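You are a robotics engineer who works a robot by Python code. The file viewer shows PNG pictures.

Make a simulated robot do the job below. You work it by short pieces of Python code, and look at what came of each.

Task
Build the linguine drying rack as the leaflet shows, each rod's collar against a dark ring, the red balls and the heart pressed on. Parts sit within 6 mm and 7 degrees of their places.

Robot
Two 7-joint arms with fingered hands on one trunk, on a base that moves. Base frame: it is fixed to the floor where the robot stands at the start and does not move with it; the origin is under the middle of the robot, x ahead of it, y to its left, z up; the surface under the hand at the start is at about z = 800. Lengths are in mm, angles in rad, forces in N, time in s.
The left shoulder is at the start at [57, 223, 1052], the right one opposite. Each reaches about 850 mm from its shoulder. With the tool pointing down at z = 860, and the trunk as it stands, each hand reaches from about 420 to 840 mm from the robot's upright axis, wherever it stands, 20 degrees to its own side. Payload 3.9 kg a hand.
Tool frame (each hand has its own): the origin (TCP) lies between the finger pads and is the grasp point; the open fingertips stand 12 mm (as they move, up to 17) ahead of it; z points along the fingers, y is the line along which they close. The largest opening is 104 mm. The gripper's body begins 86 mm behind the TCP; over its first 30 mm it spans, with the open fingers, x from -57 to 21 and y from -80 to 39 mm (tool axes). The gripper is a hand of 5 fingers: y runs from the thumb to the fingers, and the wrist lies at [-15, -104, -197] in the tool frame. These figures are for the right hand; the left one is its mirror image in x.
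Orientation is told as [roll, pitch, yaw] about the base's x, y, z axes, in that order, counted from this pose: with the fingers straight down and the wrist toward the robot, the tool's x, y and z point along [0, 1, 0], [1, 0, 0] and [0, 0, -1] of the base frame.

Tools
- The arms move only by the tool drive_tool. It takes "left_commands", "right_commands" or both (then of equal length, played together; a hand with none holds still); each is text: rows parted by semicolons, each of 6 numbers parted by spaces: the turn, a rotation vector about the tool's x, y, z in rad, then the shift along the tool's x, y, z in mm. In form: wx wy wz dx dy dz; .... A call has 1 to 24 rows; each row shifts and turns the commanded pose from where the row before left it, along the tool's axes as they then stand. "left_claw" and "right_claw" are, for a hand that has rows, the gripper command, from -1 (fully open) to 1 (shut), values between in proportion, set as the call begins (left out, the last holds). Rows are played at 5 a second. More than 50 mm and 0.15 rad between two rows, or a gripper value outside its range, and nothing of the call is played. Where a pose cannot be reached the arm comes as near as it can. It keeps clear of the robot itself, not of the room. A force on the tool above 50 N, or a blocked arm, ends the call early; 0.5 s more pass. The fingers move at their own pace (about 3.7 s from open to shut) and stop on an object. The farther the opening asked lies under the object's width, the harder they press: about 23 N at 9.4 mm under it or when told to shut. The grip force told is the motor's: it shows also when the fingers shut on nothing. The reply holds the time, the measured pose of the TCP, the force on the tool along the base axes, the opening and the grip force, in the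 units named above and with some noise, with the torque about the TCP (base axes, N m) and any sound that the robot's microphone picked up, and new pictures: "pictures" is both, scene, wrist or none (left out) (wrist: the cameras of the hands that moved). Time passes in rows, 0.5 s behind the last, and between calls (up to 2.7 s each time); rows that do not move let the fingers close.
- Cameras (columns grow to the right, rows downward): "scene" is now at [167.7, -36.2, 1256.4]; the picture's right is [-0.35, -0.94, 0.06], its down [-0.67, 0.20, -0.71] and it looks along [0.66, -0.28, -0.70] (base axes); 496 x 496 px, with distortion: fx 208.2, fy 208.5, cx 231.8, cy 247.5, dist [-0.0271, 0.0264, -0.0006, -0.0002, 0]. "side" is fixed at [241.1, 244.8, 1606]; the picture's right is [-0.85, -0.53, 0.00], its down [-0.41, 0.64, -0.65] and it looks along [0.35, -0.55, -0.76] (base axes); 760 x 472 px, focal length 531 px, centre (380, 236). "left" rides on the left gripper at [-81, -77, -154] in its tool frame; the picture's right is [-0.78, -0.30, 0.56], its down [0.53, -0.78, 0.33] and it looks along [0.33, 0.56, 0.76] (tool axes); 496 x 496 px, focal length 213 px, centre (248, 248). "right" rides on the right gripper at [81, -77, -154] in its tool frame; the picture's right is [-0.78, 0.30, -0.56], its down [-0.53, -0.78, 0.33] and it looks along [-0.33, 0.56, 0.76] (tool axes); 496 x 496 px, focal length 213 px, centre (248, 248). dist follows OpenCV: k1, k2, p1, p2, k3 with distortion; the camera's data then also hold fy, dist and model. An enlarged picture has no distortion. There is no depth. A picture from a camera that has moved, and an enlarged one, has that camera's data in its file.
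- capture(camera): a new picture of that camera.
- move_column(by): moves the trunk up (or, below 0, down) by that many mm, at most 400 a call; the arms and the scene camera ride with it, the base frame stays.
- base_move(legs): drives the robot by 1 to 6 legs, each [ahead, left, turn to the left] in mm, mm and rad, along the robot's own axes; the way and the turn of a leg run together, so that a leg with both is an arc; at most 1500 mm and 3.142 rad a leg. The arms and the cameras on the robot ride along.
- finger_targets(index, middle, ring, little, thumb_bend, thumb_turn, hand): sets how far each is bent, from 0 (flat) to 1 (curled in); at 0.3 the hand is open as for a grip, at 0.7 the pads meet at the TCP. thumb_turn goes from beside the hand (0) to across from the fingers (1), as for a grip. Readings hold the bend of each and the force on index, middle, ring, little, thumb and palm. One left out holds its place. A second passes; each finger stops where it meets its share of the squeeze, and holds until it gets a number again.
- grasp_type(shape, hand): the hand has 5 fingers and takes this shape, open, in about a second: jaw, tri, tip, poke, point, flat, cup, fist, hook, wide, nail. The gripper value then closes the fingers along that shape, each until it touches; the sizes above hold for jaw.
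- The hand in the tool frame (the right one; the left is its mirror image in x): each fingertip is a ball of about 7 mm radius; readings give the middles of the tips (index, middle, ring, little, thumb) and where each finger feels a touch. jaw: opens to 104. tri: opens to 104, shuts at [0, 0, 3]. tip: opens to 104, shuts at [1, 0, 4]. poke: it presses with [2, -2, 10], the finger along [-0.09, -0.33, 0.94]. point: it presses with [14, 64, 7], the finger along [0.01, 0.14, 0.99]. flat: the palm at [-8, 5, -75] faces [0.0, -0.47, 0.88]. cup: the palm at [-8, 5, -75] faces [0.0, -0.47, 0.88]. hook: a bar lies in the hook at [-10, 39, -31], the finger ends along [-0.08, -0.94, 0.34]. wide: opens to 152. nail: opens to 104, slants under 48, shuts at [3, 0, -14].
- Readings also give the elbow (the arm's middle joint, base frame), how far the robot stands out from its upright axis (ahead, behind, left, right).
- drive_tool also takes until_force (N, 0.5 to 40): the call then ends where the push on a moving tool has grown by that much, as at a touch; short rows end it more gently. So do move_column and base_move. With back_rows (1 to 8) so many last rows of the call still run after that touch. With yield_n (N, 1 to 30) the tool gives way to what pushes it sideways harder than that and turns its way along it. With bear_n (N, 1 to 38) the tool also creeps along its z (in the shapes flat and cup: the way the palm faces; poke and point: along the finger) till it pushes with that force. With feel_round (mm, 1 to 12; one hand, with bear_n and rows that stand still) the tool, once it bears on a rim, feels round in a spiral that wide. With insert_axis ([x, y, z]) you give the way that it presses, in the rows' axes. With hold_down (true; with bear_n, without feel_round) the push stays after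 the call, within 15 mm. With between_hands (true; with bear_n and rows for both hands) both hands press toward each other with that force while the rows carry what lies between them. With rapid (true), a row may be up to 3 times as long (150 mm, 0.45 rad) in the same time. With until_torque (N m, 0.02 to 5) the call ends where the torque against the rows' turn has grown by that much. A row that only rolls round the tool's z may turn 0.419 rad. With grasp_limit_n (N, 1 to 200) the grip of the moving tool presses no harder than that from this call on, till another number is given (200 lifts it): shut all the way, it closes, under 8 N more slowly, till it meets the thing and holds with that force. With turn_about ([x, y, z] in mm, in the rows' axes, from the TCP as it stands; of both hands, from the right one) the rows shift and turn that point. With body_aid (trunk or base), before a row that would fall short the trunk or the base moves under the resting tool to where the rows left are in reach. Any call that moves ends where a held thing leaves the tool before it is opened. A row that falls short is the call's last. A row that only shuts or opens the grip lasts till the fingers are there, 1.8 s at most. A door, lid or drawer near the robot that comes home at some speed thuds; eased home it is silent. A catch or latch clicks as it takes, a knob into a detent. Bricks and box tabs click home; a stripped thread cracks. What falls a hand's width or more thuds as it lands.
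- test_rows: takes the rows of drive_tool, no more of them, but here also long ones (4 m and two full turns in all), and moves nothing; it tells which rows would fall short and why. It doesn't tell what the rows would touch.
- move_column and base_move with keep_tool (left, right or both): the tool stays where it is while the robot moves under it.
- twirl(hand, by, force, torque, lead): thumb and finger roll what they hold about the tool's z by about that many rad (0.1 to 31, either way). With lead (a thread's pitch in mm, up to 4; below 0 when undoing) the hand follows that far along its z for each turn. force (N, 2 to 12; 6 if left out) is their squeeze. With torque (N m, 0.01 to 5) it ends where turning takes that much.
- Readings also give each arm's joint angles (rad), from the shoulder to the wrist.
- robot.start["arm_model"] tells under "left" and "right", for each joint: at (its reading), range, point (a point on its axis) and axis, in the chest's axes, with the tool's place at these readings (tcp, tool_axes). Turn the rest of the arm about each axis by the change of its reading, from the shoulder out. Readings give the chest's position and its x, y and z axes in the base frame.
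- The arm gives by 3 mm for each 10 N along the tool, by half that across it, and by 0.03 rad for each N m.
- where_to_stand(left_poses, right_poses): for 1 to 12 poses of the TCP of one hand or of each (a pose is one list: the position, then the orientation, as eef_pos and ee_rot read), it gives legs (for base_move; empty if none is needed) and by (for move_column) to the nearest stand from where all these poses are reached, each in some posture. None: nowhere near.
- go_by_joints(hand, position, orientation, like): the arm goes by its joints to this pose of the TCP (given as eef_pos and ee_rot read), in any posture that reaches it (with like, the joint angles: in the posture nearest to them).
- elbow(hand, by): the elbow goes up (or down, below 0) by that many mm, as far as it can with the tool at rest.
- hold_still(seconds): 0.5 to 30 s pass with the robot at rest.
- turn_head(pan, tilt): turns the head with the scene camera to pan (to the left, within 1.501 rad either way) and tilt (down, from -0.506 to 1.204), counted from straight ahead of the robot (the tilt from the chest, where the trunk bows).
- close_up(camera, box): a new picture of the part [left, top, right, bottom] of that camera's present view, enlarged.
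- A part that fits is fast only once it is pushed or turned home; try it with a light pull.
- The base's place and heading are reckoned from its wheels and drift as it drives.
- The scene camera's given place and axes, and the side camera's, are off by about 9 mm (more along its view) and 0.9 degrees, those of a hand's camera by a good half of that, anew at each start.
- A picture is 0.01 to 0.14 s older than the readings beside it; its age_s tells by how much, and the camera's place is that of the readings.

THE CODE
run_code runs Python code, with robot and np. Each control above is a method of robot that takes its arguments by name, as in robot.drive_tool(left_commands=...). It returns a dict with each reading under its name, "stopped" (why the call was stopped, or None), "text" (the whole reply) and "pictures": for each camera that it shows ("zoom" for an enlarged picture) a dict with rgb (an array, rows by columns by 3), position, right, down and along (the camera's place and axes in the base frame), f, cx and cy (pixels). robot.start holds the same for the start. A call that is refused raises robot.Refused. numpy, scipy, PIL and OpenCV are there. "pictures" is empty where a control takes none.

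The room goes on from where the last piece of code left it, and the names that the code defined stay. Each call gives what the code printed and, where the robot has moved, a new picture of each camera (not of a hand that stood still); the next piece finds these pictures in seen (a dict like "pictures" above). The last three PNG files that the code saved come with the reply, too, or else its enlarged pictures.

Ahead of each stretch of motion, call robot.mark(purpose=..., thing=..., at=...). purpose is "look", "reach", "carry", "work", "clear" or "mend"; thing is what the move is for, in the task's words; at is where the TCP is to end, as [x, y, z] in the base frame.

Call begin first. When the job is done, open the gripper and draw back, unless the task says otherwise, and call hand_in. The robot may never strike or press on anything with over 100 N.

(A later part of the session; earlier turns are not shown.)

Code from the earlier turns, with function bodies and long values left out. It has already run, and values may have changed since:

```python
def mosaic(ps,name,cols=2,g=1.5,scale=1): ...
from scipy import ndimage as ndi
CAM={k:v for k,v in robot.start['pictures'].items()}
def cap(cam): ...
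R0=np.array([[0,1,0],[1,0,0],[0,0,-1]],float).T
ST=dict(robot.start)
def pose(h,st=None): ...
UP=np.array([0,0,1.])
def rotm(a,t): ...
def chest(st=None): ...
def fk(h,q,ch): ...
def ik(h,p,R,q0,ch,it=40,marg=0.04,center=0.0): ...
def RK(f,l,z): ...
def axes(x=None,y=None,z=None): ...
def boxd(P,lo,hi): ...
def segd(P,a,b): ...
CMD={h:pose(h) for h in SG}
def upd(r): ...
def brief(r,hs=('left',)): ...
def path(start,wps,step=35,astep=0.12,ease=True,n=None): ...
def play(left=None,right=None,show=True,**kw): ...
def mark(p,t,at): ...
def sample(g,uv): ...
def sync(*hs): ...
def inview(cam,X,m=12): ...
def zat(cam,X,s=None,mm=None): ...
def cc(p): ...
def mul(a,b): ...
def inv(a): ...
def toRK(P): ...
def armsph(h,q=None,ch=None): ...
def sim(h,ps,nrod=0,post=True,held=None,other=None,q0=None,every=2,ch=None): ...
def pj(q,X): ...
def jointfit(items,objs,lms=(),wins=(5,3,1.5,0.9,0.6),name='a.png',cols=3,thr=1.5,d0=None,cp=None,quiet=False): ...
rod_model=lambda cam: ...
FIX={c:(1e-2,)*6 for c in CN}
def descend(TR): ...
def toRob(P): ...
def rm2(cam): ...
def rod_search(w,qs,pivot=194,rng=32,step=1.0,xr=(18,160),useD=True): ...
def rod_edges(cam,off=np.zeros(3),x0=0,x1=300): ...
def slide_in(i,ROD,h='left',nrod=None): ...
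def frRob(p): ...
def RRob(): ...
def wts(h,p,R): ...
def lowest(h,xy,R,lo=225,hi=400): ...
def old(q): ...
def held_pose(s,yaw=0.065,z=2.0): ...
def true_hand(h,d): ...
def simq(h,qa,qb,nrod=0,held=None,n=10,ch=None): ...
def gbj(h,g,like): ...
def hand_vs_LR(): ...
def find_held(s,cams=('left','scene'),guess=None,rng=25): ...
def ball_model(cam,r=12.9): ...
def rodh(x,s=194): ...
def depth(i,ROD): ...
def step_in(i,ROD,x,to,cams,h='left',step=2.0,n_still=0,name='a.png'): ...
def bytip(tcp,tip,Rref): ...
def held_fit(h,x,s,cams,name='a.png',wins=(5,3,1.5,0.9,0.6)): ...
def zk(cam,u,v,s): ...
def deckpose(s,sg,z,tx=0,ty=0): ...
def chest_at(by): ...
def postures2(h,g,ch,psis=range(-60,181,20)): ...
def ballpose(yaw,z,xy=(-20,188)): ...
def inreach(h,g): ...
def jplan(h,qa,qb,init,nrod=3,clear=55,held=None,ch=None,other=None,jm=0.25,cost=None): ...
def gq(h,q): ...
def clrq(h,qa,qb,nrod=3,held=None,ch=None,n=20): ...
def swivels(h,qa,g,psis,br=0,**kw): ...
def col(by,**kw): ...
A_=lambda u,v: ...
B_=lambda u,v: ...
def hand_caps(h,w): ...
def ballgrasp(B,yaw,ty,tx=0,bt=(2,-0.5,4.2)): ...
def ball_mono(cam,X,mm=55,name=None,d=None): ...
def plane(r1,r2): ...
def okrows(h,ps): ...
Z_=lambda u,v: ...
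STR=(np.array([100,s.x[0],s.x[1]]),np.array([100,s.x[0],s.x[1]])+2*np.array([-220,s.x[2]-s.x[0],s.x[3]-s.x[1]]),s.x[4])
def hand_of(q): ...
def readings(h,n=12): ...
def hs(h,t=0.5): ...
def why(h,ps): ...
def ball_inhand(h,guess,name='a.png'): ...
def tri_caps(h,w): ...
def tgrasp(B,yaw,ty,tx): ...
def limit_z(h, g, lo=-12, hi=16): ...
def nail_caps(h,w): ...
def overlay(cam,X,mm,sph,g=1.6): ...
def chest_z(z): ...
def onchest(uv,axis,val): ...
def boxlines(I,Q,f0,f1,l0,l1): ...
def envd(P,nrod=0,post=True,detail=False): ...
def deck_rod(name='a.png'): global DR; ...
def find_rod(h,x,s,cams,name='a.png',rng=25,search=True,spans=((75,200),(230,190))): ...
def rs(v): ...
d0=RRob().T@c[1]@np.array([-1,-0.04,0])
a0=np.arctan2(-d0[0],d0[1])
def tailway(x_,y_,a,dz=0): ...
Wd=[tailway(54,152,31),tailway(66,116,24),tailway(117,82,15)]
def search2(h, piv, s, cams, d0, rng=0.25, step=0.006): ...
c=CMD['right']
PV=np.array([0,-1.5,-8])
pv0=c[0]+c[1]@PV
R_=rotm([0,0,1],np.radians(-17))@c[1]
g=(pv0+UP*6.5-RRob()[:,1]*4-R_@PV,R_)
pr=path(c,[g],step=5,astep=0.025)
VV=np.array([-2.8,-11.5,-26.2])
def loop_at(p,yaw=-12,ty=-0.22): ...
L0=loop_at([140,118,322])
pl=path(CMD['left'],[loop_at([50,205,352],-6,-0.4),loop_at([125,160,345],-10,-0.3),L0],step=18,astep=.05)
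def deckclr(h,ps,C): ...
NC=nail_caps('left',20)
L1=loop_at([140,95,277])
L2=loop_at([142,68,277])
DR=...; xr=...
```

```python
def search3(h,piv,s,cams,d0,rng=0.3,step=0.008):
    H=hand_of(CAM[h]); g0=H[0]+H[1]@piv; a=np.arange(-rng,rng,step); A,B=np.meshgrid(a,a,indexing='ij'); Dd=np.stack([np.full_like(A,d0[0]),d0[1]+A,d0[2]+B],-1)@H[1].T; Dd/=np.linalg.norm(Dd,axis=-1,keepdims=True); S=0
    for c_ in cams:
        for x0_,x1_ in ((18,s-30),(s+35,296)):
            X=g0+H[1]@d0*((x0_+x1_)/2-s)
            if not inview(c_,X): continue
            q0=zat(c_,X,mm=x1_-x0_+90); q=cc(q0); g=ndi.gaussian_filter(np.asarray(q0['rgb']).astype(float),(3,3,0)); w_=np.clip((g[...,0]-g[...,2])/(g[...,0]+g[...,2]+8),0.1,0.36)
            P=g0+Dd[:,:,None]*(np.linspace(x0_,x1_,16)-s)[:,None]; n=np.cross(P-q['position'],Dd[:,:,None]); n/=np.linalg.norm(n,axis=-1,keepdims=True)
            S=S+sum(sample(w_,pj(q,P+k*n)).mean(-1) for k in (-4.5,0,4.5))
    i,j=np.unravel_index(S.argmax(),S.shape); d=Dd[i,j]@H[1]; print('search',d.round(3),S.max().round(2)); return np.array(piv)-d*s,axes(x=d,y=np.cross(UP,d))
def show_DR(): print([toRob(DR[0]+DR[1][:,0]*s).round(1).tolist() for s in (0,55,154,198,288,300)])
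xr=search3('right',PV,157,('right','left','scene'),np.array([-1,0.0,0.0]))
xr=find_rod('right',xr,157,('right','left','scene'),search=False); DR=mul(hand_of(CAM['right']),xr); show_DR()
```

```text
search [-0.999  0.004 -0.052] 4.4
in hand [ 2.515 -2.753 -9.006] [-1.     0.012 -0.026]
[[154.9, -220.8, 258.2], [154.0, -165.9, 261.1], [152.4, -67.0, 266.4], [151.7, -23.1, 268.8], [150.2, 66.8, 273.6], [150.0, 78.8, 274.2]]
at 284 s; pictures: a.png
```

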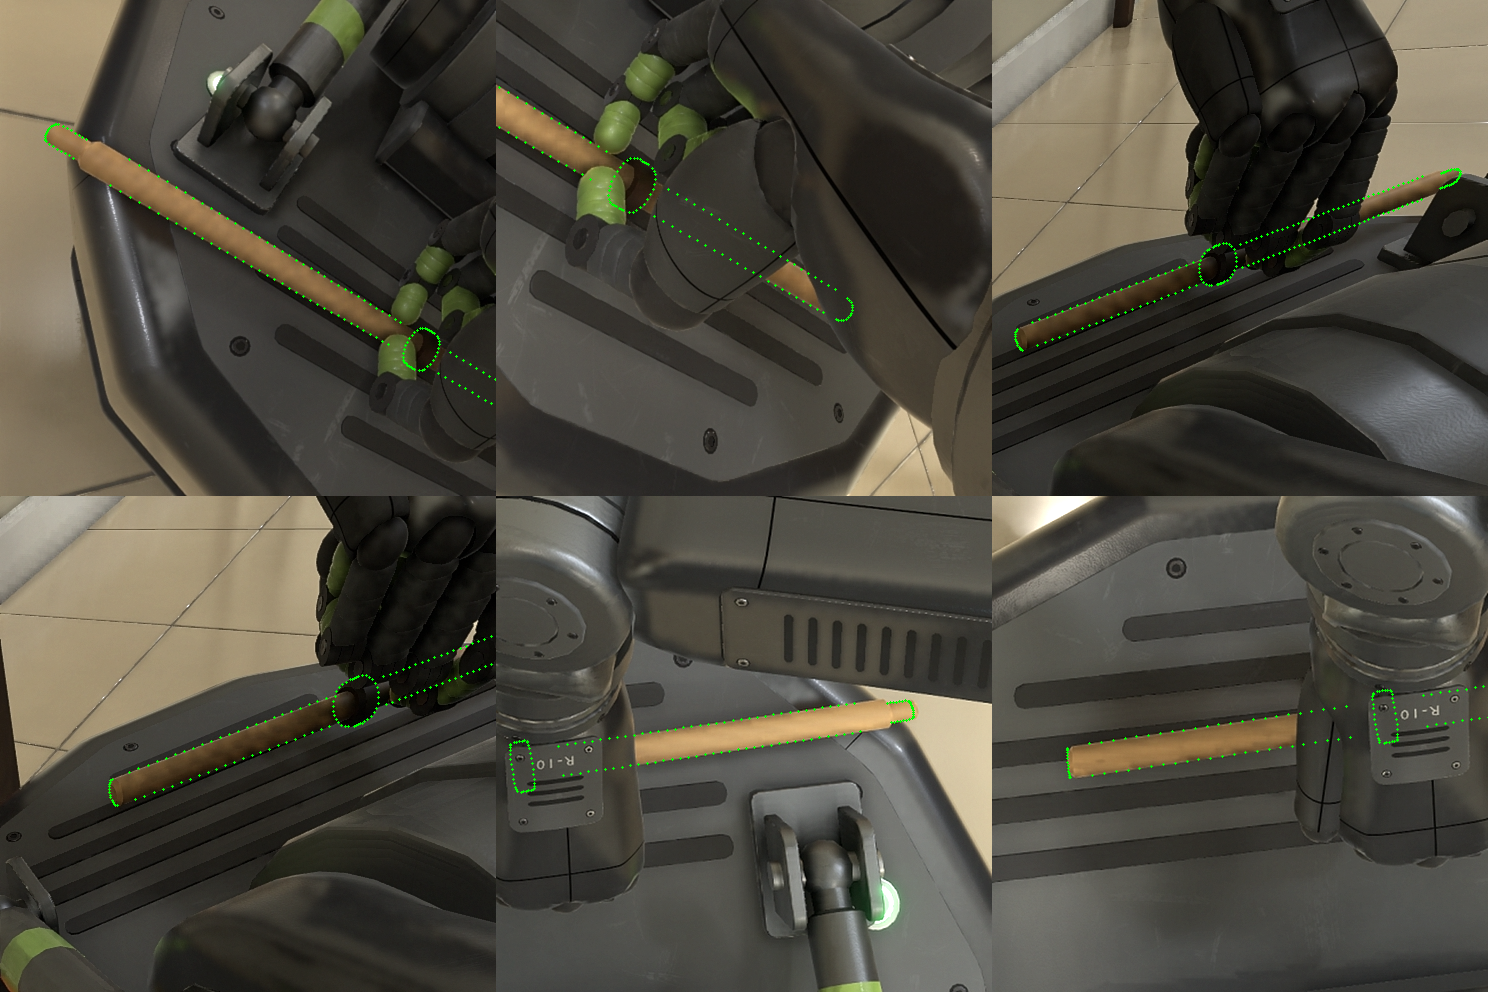

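```python
sync('left'); L1=loop_at([150,103,276],-16)
pl=path(CMD['left'],[loop_at([50,205,352],-6,-0.4),loop_at([130,160,343],-12,-0.3),loop_at([150,118,310],-16),L1],step=18,astep=.05); deckclr('left',pl,NC)
c=CMD['right']; pr=path(c,[(c[0]+UP*5,c[1])],n=len(pl))
if okrows('left',pl):
    r=play(left=pl,right=pr); print(r.get('left_touch'),r.get('right_touch'))
def tail_in_left(name='b.png'):
    global xr,DR
    xr=find_rod('right',xr,157,('right','left','scene'),search=False); DR=mul(hand_of(CAM['right']),xr); show_DR()
    its=[(zat(c_,DR[0]+DR[1][:,0]*s,mm=mm),{'rod':rod_model}) for c_,s,mm in (('left',260,110),('left',110,230),('right',100,230))]
    T,D=jointfit(its,{'rod':DR+((5,5,5,.1,10,10),)},cp={'left':FIX['left'],'right':(4,4,4,5,5,5)},wins=(5,4,3,1.5,.9,.6),name=name,quiet=True)
    x=mul(inv(hand_of(CAM['left'])),T['rod']); t=(VV[0]-x[0][0])/x[1][0,0]; print('tail in left',x[0]+x[1][:,0]*300,x[1][:,0],'at loop plane: s',round(t,1),x[0]+x[1][:,0]*t); return x
xl=tail_in_left()
```

```text
strut, ankle, shank, bracket, deck [29. 53. 70.  4.  9.] [16 16 16 13 16]
t 288.3 stopped: None {'left_touch': [[0.2, 12.5, -10.1], None, None, None, [-3.0, -12.9, -9.7]], 'right_touch': [[0.1, 4.3, -8.4], None, None, None, [0.1, -8.2, -8.3]], "left joints allow a turn about the tool's z of": [1.396, -1.047], "right joints allow a turn about the tool's z of": [2.618, -2.269]}
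  left pos [ 352.5 -435.5  251. ] rpy [-0.223  0.    -0.726] err [2.8 0.5 1.2] [-0.002  0.002  0.002] F [0.1, -0.3, -0.7] T [-0.01, 0.01, -0.02] w 19.2 gf 7.2 ff [6.8, 0.1, 0.0, 0.0, 6.9, 0.0]
    q [-0.251, 0.538, -0.749, 1.758, 2.161, 0.394, -1.686] elbow [289.7, -98.3, 640.7] chest [252.1, -497.2, 884.0]
  right pos [ 273.6 -574.8  264.8] rpy [-0.026  0.004  2.701] err [-1.1 -1.7 -2.5] [-0.005 -0.002  0.003] F [1.1, -0.5, -0.8] T [0.01, 0.02, -0.01] w 5.3 gf 9.1 ff [7.7, 0.0, 0.0, 0.1, 7.7, 0.0]
    q [0.628, 0.382, -1.41, 1.653, 0.867, -1.471, -1.923] elbow [191.4, -833.7, 560.4] chest [252.1, -497.2, 884.0]
[[0.2, 12.5, -10.1], None, None, None, [-3.0, -12.9, -9.7]] [[0.1, 4.3, -8.4], None, None, None, [0.1, -8.2, -8.3]]
in hand [ 2.815 -2.962 -9.419] [-0.999  0.008 -0.035]
[[154.9, -222.1, 262.3], [154.2, -167.2, 265.7], [153.0, -68.4, 271.8], [152.5, -24.5, 274.5], [151.4, 65.3, 280.1], [151.2, 77.3, 280.8]]
tail in left [-26.672  -7.962 -30.27 ] [ 0.92  -0.29  -0.263] at loop plane: s 325.9 [ -2.8   -15.489 -37.081]
at 288 s; pictures: scene, right, left, side, a.png, b.png
```

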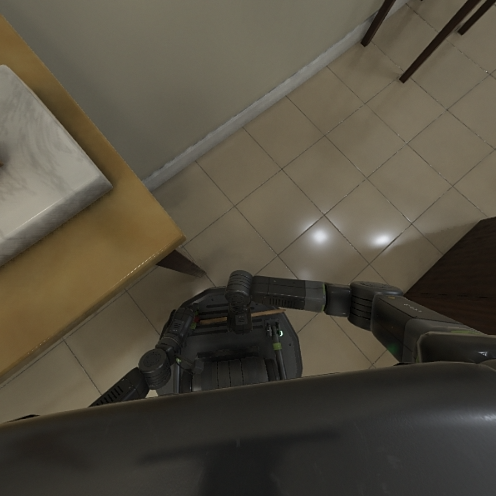

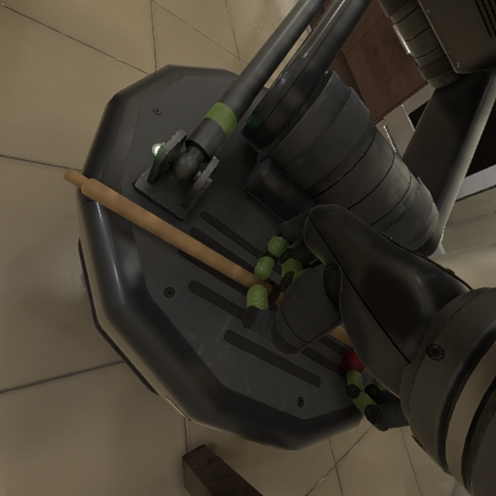

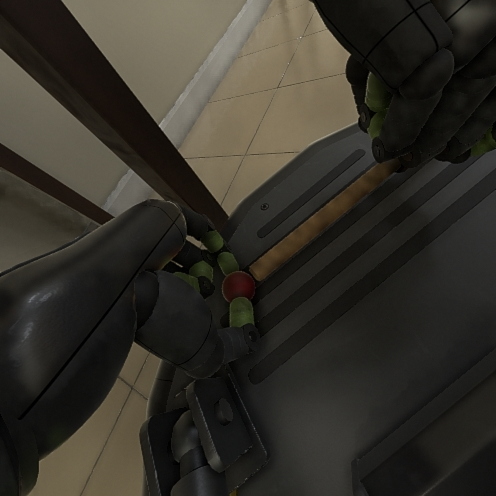

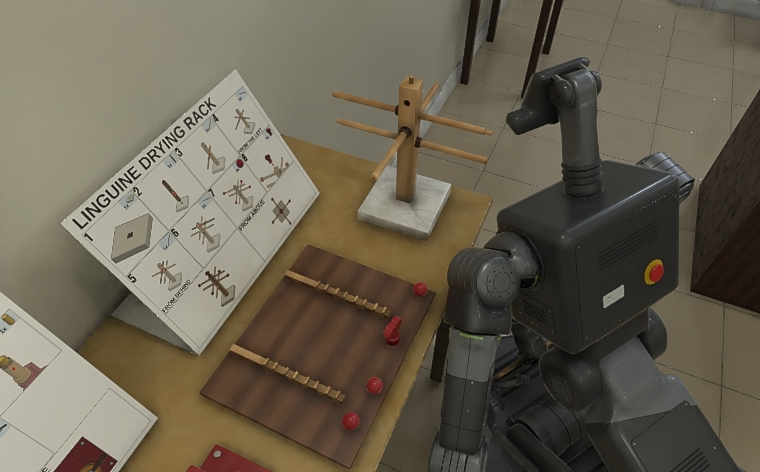

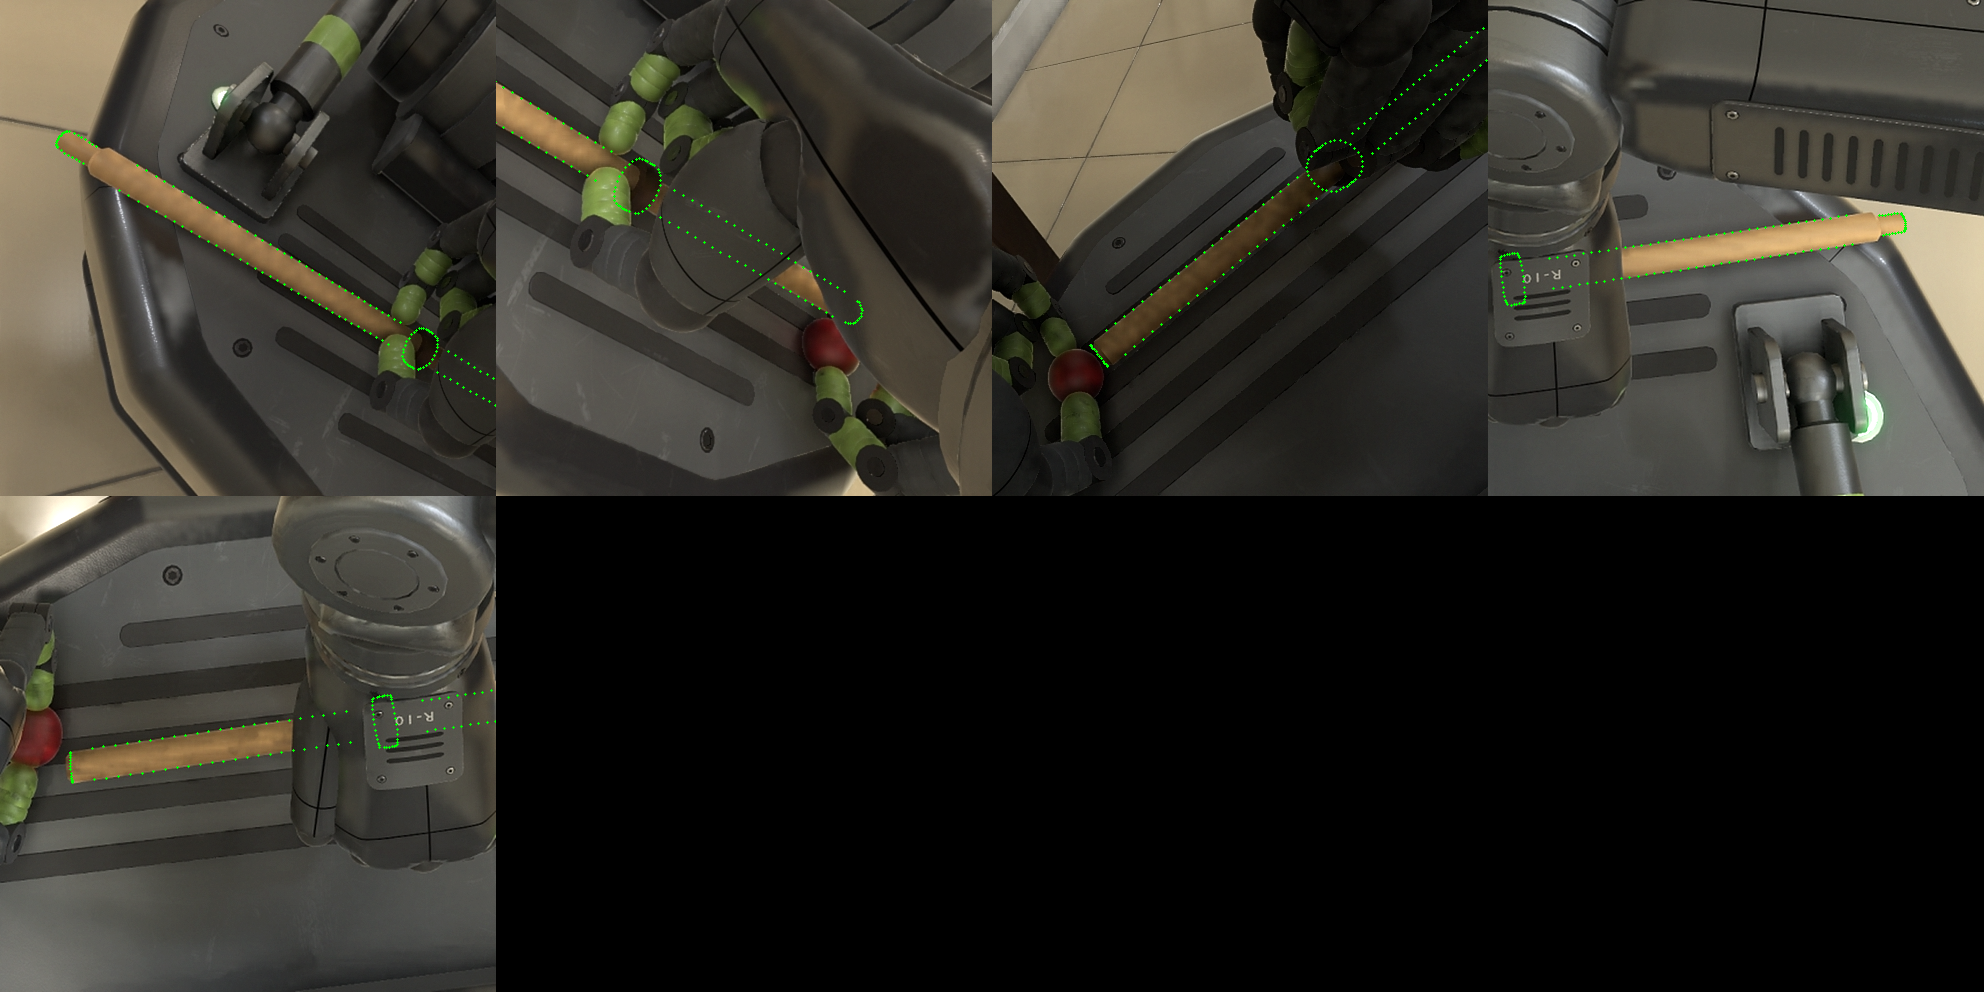

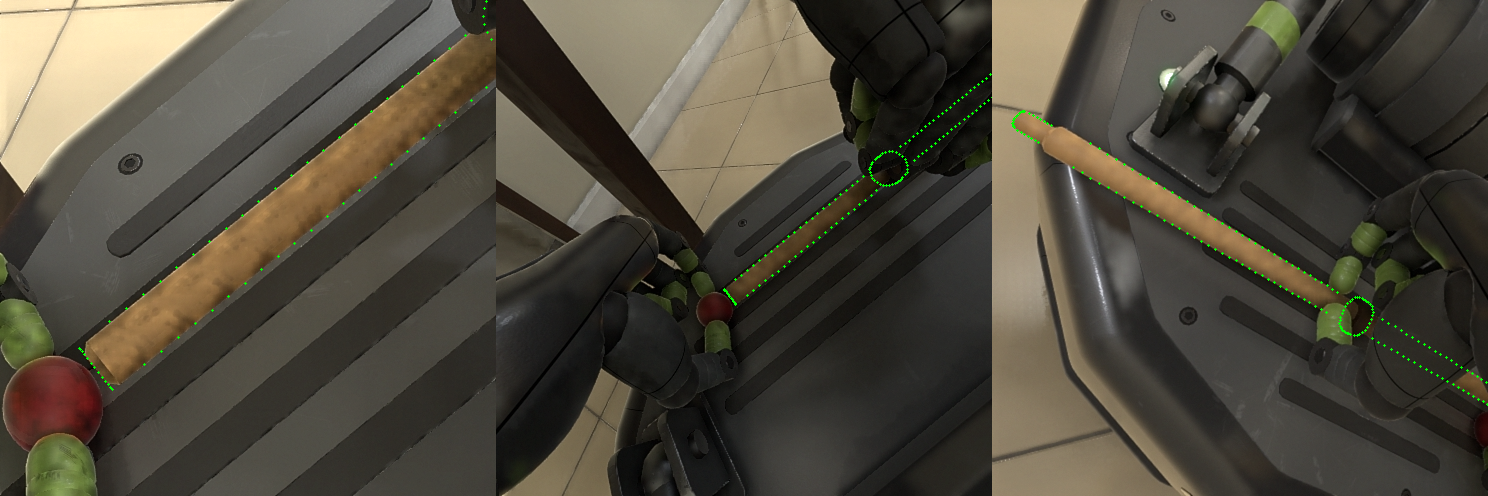

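```python
def armclr(h,q=None,ch=None):
    x,R,P,A=fk(h,ST[h+'_joint angles'] if q is None else q,ch or chest()); t=np.linspace(0,1,15)[:,None]; U=toRK(np.r_[P[1]+t*(P[3]-P[1]),P[3]+t*(P[5]-P[3])]); D=envd(U,3,True,True)
    return sorted([(int(v.min()),k,int(v.argmin())) for k,v in D.items()])[:2]
x_,R_,P_,A__=fk('left',ST['left_joint angles'],chest()); print(toRK(P_[[1,3,5]]),armclr('left'))
postures2('left',pose('left'),chest(),range(-180,181,20))
mosaic([zat('side',RK(-190,230,800),mm=330)],'a.png',cols=1,g=1.4)
```

```text
[[-208.181  170.092  867.227]
 [-263.047  399.058  638.558]
 [-277.436  170.829  439.693]] [(54, 'table', 3), (88, 'tray', 1)]
wrist [ 78. 183. 440.] RK [-277.  169.  440.]
-180 [ 1.16 -0.25  3.03  1.76 -0.1  -1.67 -3.11] -0.47 | [3.04 1.67 0.03] -0.47 rob [324. 142. 612.] RK [-99.  -6. 612.]
-160 [ 1.1  -0.5   2.78  1.76  0.14 -1.66 -2.83] -0.21 | [-3.    1.66  0.31] -0.21 rob [292.  70. 623.] RK [-167.  -46.  623.]
-140 [ 0.94 -0.73  2.45  1.76  0.37 -1.59 -2.56] -0.32 | [-2.78  1.59  0.58] -0.32 rob [236.  14. 635.] RK [-244.  -61.  635.]
-120 [ 0.64 -0.88  2.    1.76  0.57 -1.47 -2.31] -0.48 | [-2.57  1.47  0.83] -0.48 rob [165. -20. 648.] RK [-322.  -48.  648.]
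-100 [ 0.23 -0.92  1.43  1.76  0.74 -1.3  -2.09] -0.52 | [-2.41  1.3   1.05] -0.52 rob [ 86. -27. 659.] RK [-390.   -8.  659.]
-80 [-0.14 -0.82  0.91  1.76  0.87 -1.1  -1.88] -0.42 | [-2.27  1.1   1.26] -0.42 rob [ 10.  -6. 667.] RK [-441.   52.  667.]
-60 [-0.37 -0.63  0.53  1.76  0.97 -0.87 -1.68] -0.22 | [-2.17  0.87  1.46] -0.22 rob [-56.  39. 671.] RK [-469.  127.  671.]
-40 [-0.48 -0.39  0.24  1.76  1.02 -0.64 -1.46] 0.02 | [-2.12  0.64  1.68] 0.02 rob [-102.  105.  671.] RK [-469.  207.  671.]
-20 [-0.51 -0.13 -0.01  1.76  0.96 -0.4  -1.15] 0.27 | [-2.18  0.4   1.99] 0.27 rob [-123.  181.  667.] RK [-443.  282.  667.]
0 [-0.48  0.13 -0.24  1.76  0.5  -0.21 -0.45] 0.53 | [-2.64  0.21  2.69] 0.22 rob [-117.  260.  659.] RK [-393.  343.  659.]
20 [-0.38  0.37 -0.5   1.76 -0.64 -0.23  0.93] 0.75 | [ 2.5   0.23 -2.22] 0.36 rob [-84. 332. 648.] RK [-325.  384.  648.]
40 [-0.2   0.57 -0.82  1.76 -0.98 -0.44  1.51] 0.75 | [ 2.16  0.44 -1.63] 0.71 rob [-29. 388. 636.] RK [-248.  398.  636.]
60 [ 0.07  0.71 -1.22  1.76 -1.01 -0.68  1.79] 0.75 | [ 2.13  0.68 -1.35] 0.74 rob [ 42. 422. 623.] RK [-170.  385.  623.]
80 [ 0.41  0.74 -1.68  1.76 -0.96 -0.91  2.01] 0.75 | [ 2.19  0.91 -1.14] 0.68 rob [121. 429. 612.] RK [-102.  346.  612.]
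100 [ 0.73  0.66 -2.13  1.76 -0.85 -1.13  2.21] 0.44 | [ 2.29  1.13 -0.93] 0.44 rob [197. 408. 604.] RK [-50. 285. 604.]
120 [ 0.96  0.48 -2.48  1.76 -0.71 -1.33  2.42] 0.08 | [ 2.43  1.33 -0.72] 0.08 rob [263. 363. 600.] RK [-23. 210. 600.]
140 [ 1.1   0.26 -2.77  1.76 -0.53 -1.49  2.65] -0.20 | [ 2.61  1.49 -0.49] -0.20 rob [309. 298. 600.] RK [-22. 131. 600.]
160 [ 1.16  0.01 -3.01  1.76 -0.33 -1.61  2.9 ] -0.45 | [ 2.81  1.61 -0.24] -0.45 rob [330. 221. 604.] RK [-49.  56. 604.]
180 [ 1.16 -0.25  3.03  1.76 -0.1  -1.67 -3.11] -0.47 | [3.04 1.67 0.03] -0.47 rob [324. 142. 612.] RK [-99.  -6. 612.]
at 288 s; pictures: a.png
```

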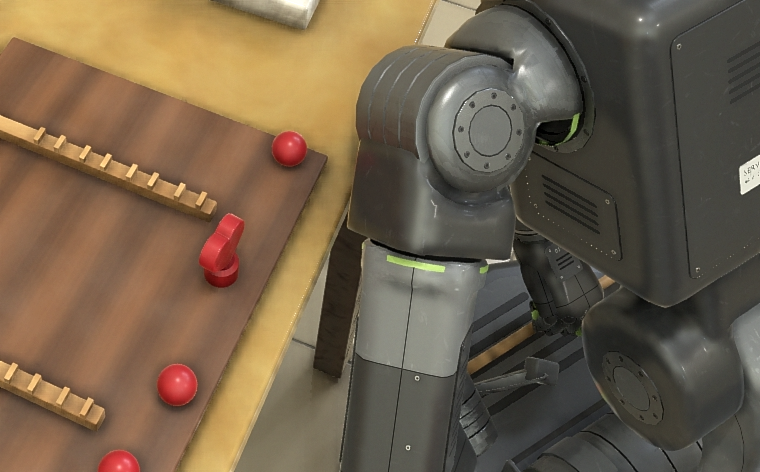

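```python
r=upd(robot.elbow(hand='left',by=11)); brief(r,('left','right')); print(armclr('left'))
xl=tail_in_left(name=None)
mosaic([zat('side',RK(-190,230,800),mm=330)],'b.png',cols=1,g=1.4)
```

```text
t 289.1 stopped: None {'left_touch': [[-0.9, 12.4, -10.5], None, None, None, [-2.5, -12.5, -10.3]], 'right_touch': [[0.0, 3.7, -7.0], None, None, None, [0.0, -7.6, -8.3]]}
  left pos [ 352.6 -435.3  251.1] rpy [-0.221  0.    -0.728] err [2.9 0.7 1.3] [-0.001  0.001  0.   ] F [-0.1, -0.2, 0.2] T [-0.01, -0.01, 0.0] w 19.2 gf 7.0 ff [6.8, 0.0, 0.0, 0.1, 7.0, 0.0]
    q [-0.337, 0.445, -0.597, 1.761, 2.288, 0.291, -1.927] elbow [256.1, -106.1, 647.0] chest [252.1, -497.5, 883.5]
  right pos [ 273.5 -574.8  264.8] rpy [-0.026  0.004  2.701] err [-1.2 -1.7 -2.5] [-0.005 -0.002  0.003] F [0.1, -0.5, -0.3] T [0.03, -0.01, 0.03] w 5.3 gf 9.6 ff [7.6, 0.0, 0.0, 0.0, 7.7, 0.1]
    q [0.628, 0.382, -1.41, 1.655, 0.866, -1.473, -1.922] elbow [188.3, -832.5, 558.8] chest [252.1, -497.5, 883.5]
[(62, 'table', 3), (91, 'tray', 0)]
in hand [ 2.52  -2.653 -8.908] [-0.999  0.01  -0.032]
[[154.8, -221.8, 262.3], [154.0, -166.9, 265.5], [152.6, -68.1, 271.3], [152.0, -24.2, 273.9], [150.7, 65.7, 279.2], [150.5, 77.6, 279.9]]
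tail in left [-27.009  -8.103 -30.363] [ 0.92  -0.291 -0.261] at loop plane: s 326.3 [ -2.8   -15.753 -37.232]
at 289 s; pictures: scene, side, a.png, b.png
```

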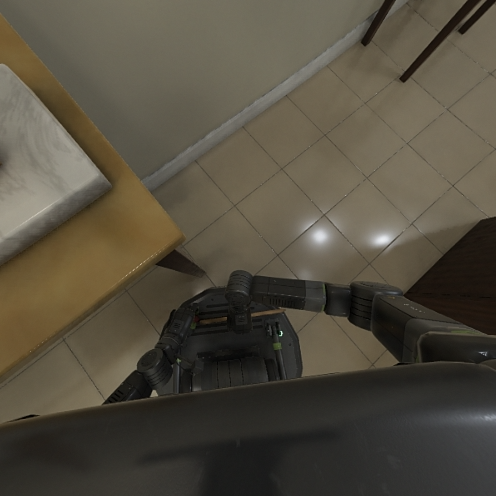

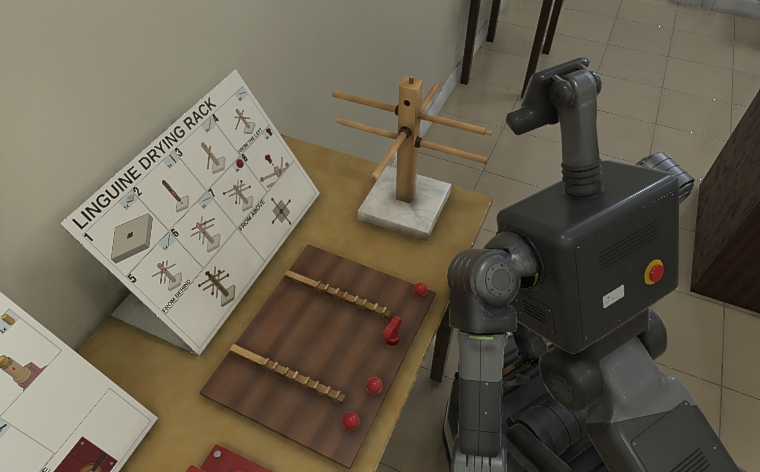

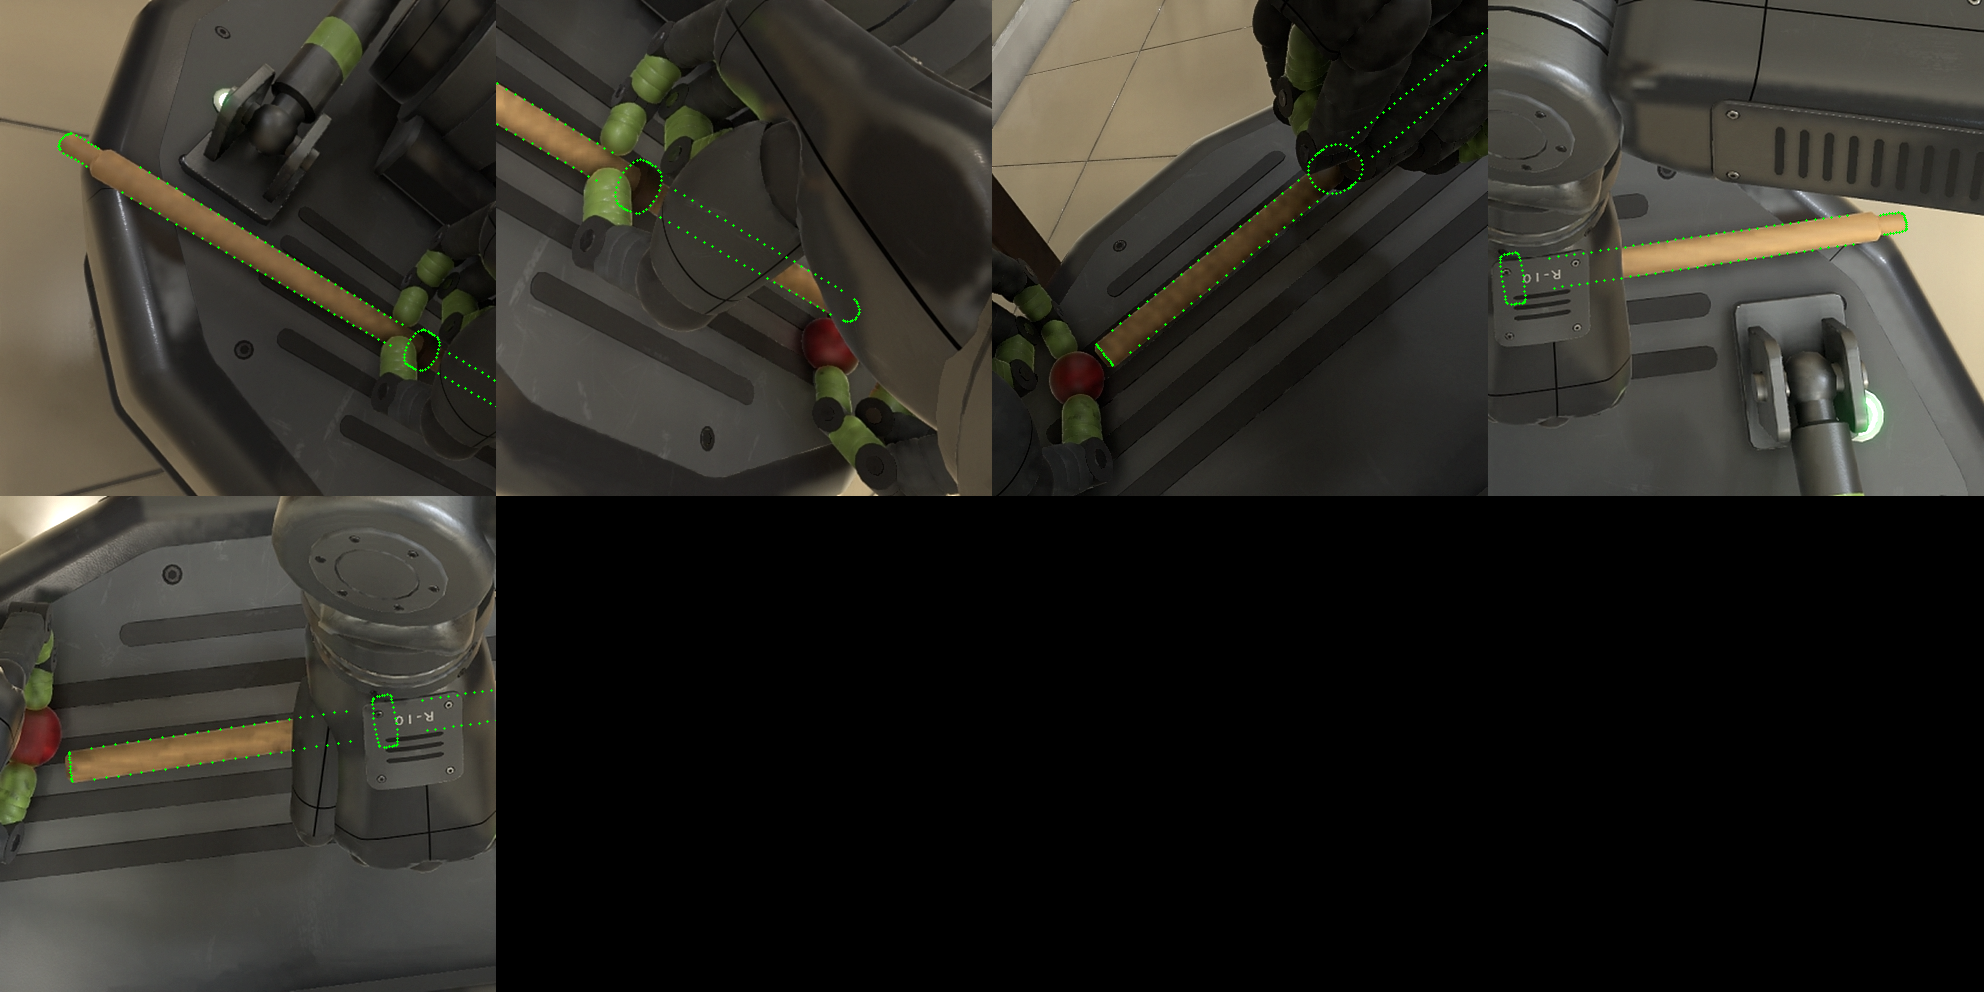

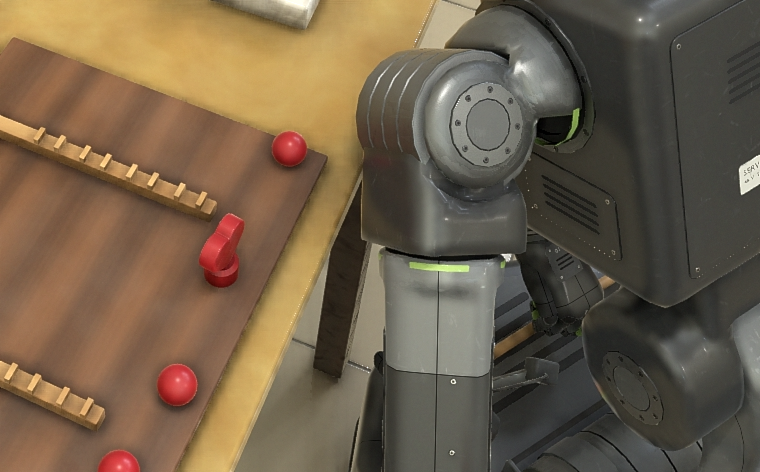

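```python
import inspect
from PIL import Image
ims=[cap(c)['rgb'] for c in ('left','right','scene')]
Image.fromarray(np.hstack(ims)).save('a.png')
```

```text
at 289 s; pictures: a.png
```

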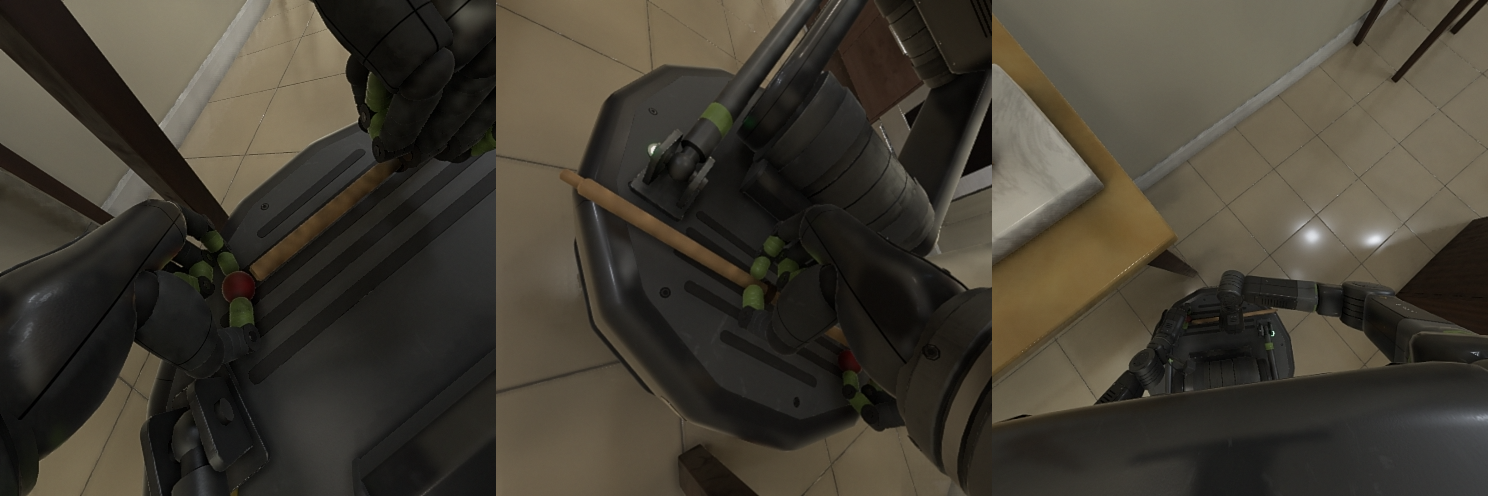

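```python
x=tail_in_left()
print(ST['left_fingertips'],ST['right_fingertips'])
print(toRob(pose('left')[0]),toRob(pose('right')[0]))
print(RRob().T@pose('left')[1]); print(RRob().T@pose('right')[1])
print(CMD['left'][0]-pose('left')[0], CMD['right'][0]-pose('right')[0])
L=hand_of(CAM['left']); Rr=hand_of(CAM['right'])
mosaic([zat('left',L[0]+L[1]@VV,mm=130),zat('right',Rr[0]+Rr[1]@np.array([0,0,-8.]),mm=90),zat('right',L[0]+L[1]@VV,mm=160),zat('scene',DR[0]+DR[1][:,0]*200,mm=420)],'c.png',g=1.8)
```

```text
in hand [ 3.184 -3.066 -9.709] [-0.999  0.006 -0.04 ]
[[154.6, -222.4, 261.7], [154.0, -167.5, 265.4], [153.0, -68.8, 272.1], [152.5, -24.9, 275.0], [151.6, 64.9, 281.1], [151.5, 76.9, 281.9]]
tail in left [-27.011  -8.12  -30.436] [ 0.92  -0.291 -0.263] at loop plane: s 326.3 [ -2.8   -15.79  -37.346]
[[-2.4, 17.2, -13.4], [8.7, -2.2, -59.3], [25.4, -5.3, -65.0], [36.8, -6.5, -69.9], [-3.1, -18.3, -14.8]] [[4.5, 8.6, -13.2], [-9.6, -3.3, -58.4], [-24.9, -3.9, -66.0], [-37.2, -6.2, -69.9], [2.9, -13.2, -15.2]]
[162.507  98.835 251.1  ] [151.799 -61.173 264.8  ]
[[ 0.269  0.961 -0.06 ]
 [ 0.938 -0.275 -0.211]
 [-0.219  0.    -0.976]]
[[ 0.009 -1.     0.004]
 [-1.    -0.008  0.026]
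 [-0.026 -0.004 -1.   ]]
[-2.863 -0.701 -1.28 ] [1.193 1.65  2.483]
at 289 s; pictures: a.png, b.png, c.png
```

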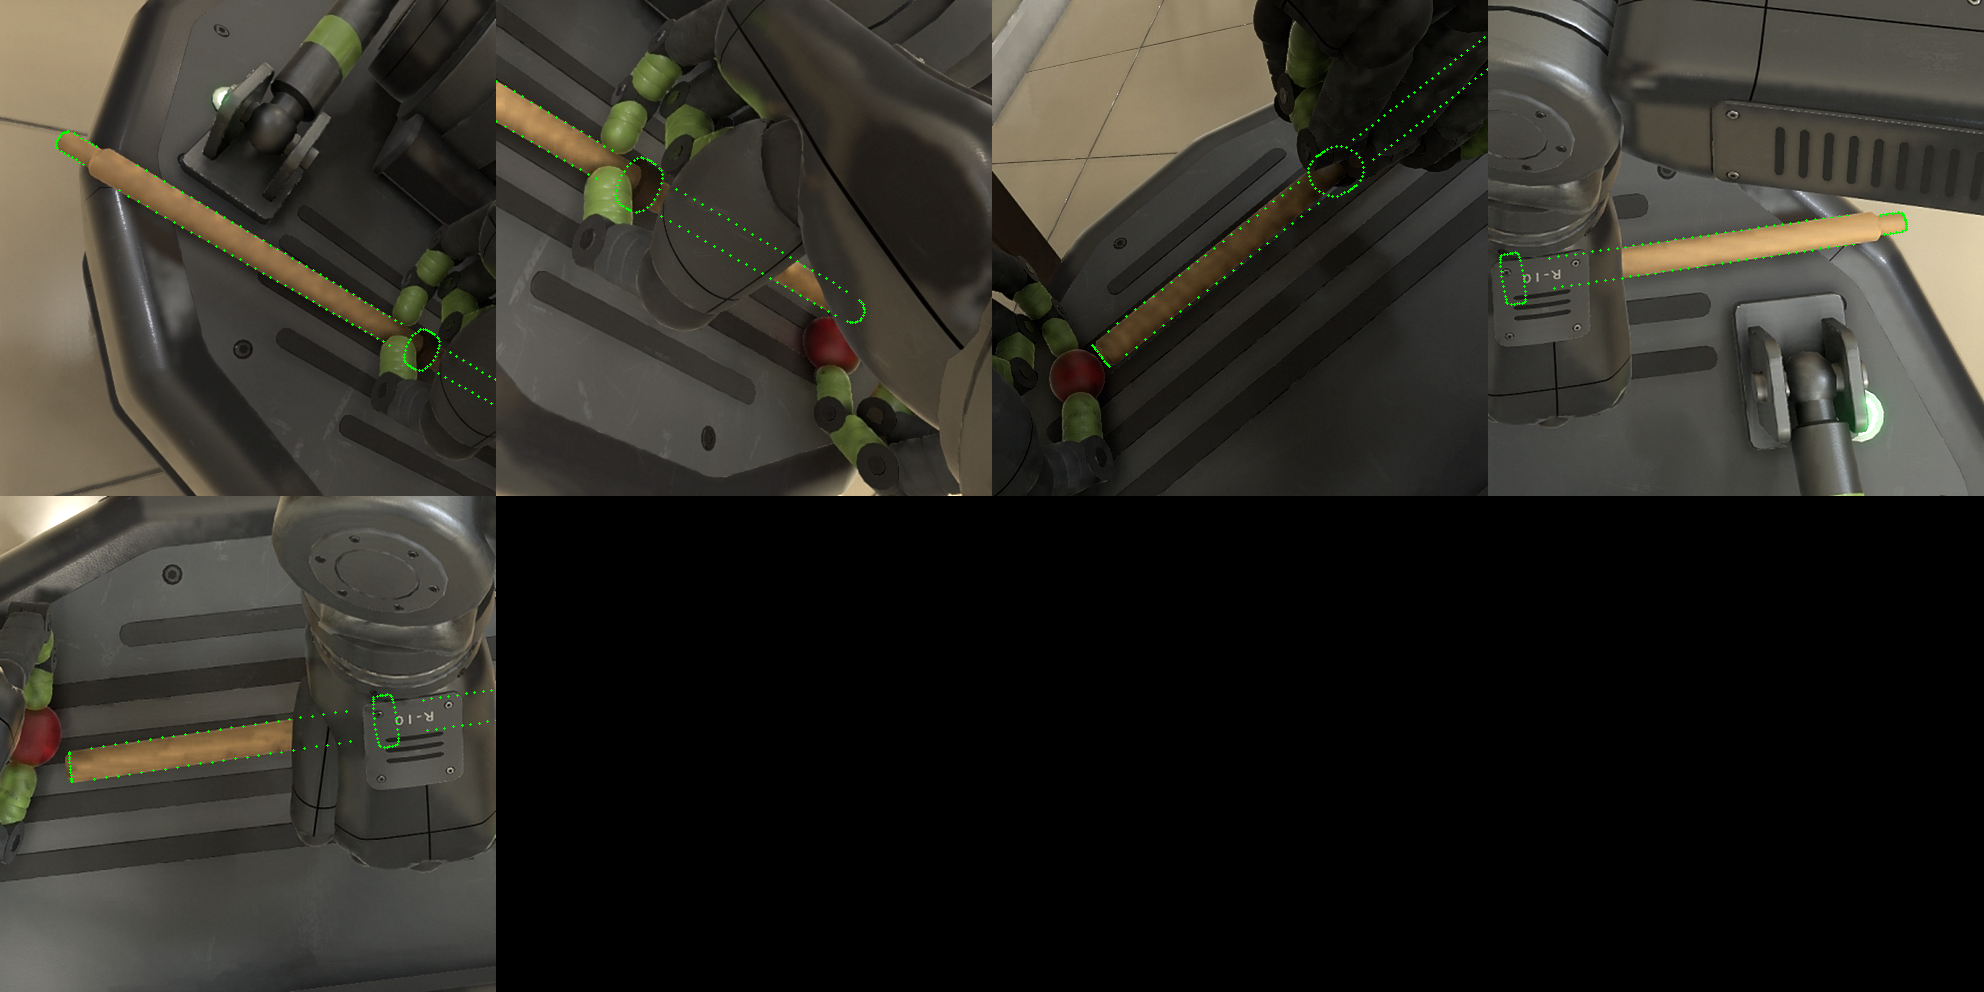

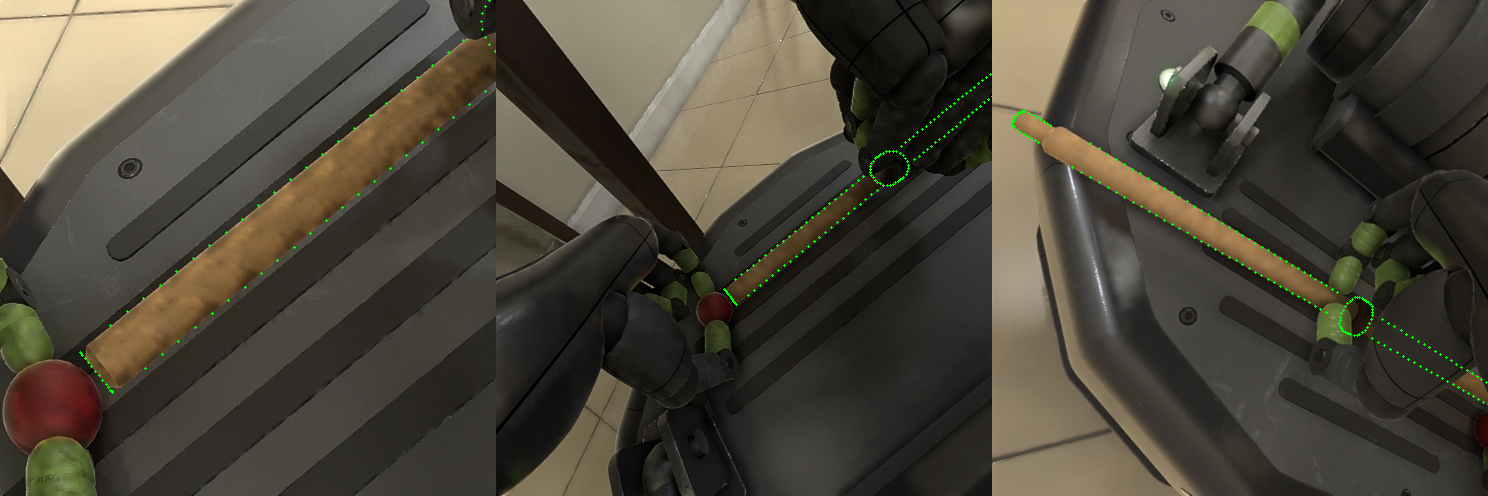

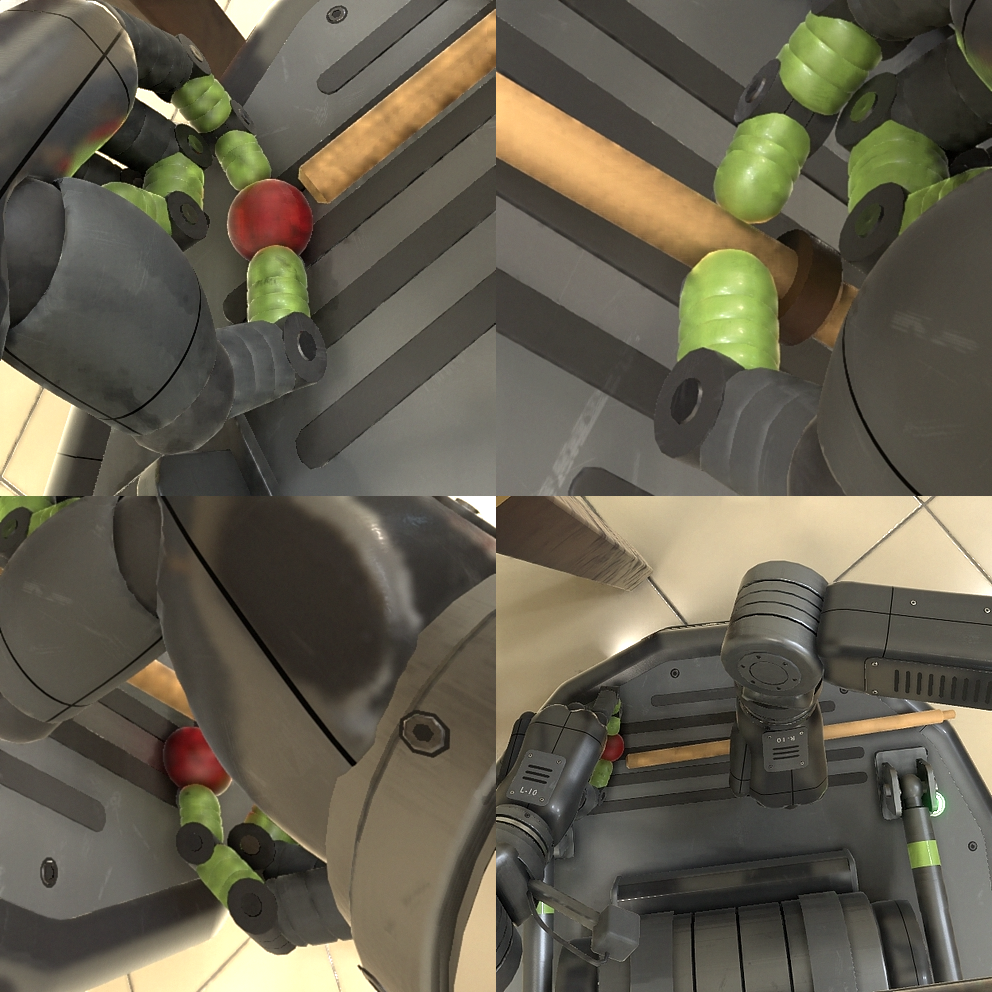

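```python
d=RRob()@np.array([0.5,24,0.])
ps=path(CMD['right'],[(CMD['right'][0]+d,CMD['right'][1])],step=6)
print(len(ps),why('right',ps))
mark('mend','rod',CMD['right'][0]+RRob()@np.array([1,38,-8.]))
r=play(right=ps)
x=tail_in_left(); print(armclr('left'),armclr('right'))
L=hand_of(CAM['left']); Rr=hand_of(CAM['right'])
mosaic([zat('left',L[0]+L[1]@VV,mm=90),zat('scene',L[0]+L[1]@VV,mm=150)],'c.png',g=1.8)
```

```text
6 every row is in reach
right fingertips at the last pose, as now bent (base frame): [[273.0, -552.0, 278.0], [289.0, -547.0, 324.0]
t 290.6 stopped: None {'left_touch': [[-0.3, 11.8, -9.7], None, None, None, [-3.0, -13.3, -9.9]], 'right_touch': [[0.3, 3.6, -7.9], None, None, None, [-0.5, -7.6, -8.7]], "right joints allow a turn about the tool's z of": [2.443, -2.269]}
  right pos [ 283.8 -554.   265.8] rpy [-0.026  0.004  2.701] err [-1.8 -2.3 -1.5] [-0.005 -0.002  0.003] F [-0.7, 0.5, 0.2] T [-0.01, 0.0, 0.0] w 5.3 gf 9.3 ff [7.7, 0.0, 0.0, 0.0, 7.6, 0.1]
    q [0.634, 0.314, -1.417, 1.609, 0.859, -1.485, -1.902] elbow [203.3, -816.8, 554.3] chest [252.3, -497.3, 883.5]
in hand [ 3.364 -3.2   -9.883] [-0.999  0.004 -0.043]
[[154.4, -199.5, 261.8], [153.9, -144.6, 265.6], [153.0, -45.8, 272.5], [152.5, -1.9, 275.6], [151.7, 87.8, 281.8], [151.6, 99.8, 282.6]]
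tail in left [ -7.634 -13.675 -36.578] [ 0.917 -0.28  -0.284] at loop plane: s 305.3 [ -2.8   -15.152 -38.075]
[(62, 'table', 3), (90, 'tray', 0)] [(110, 'leg', 29), (240, 'table', 29)]
at 291 s; pictures: scene, right, side, a.png, b.png, c.png
```

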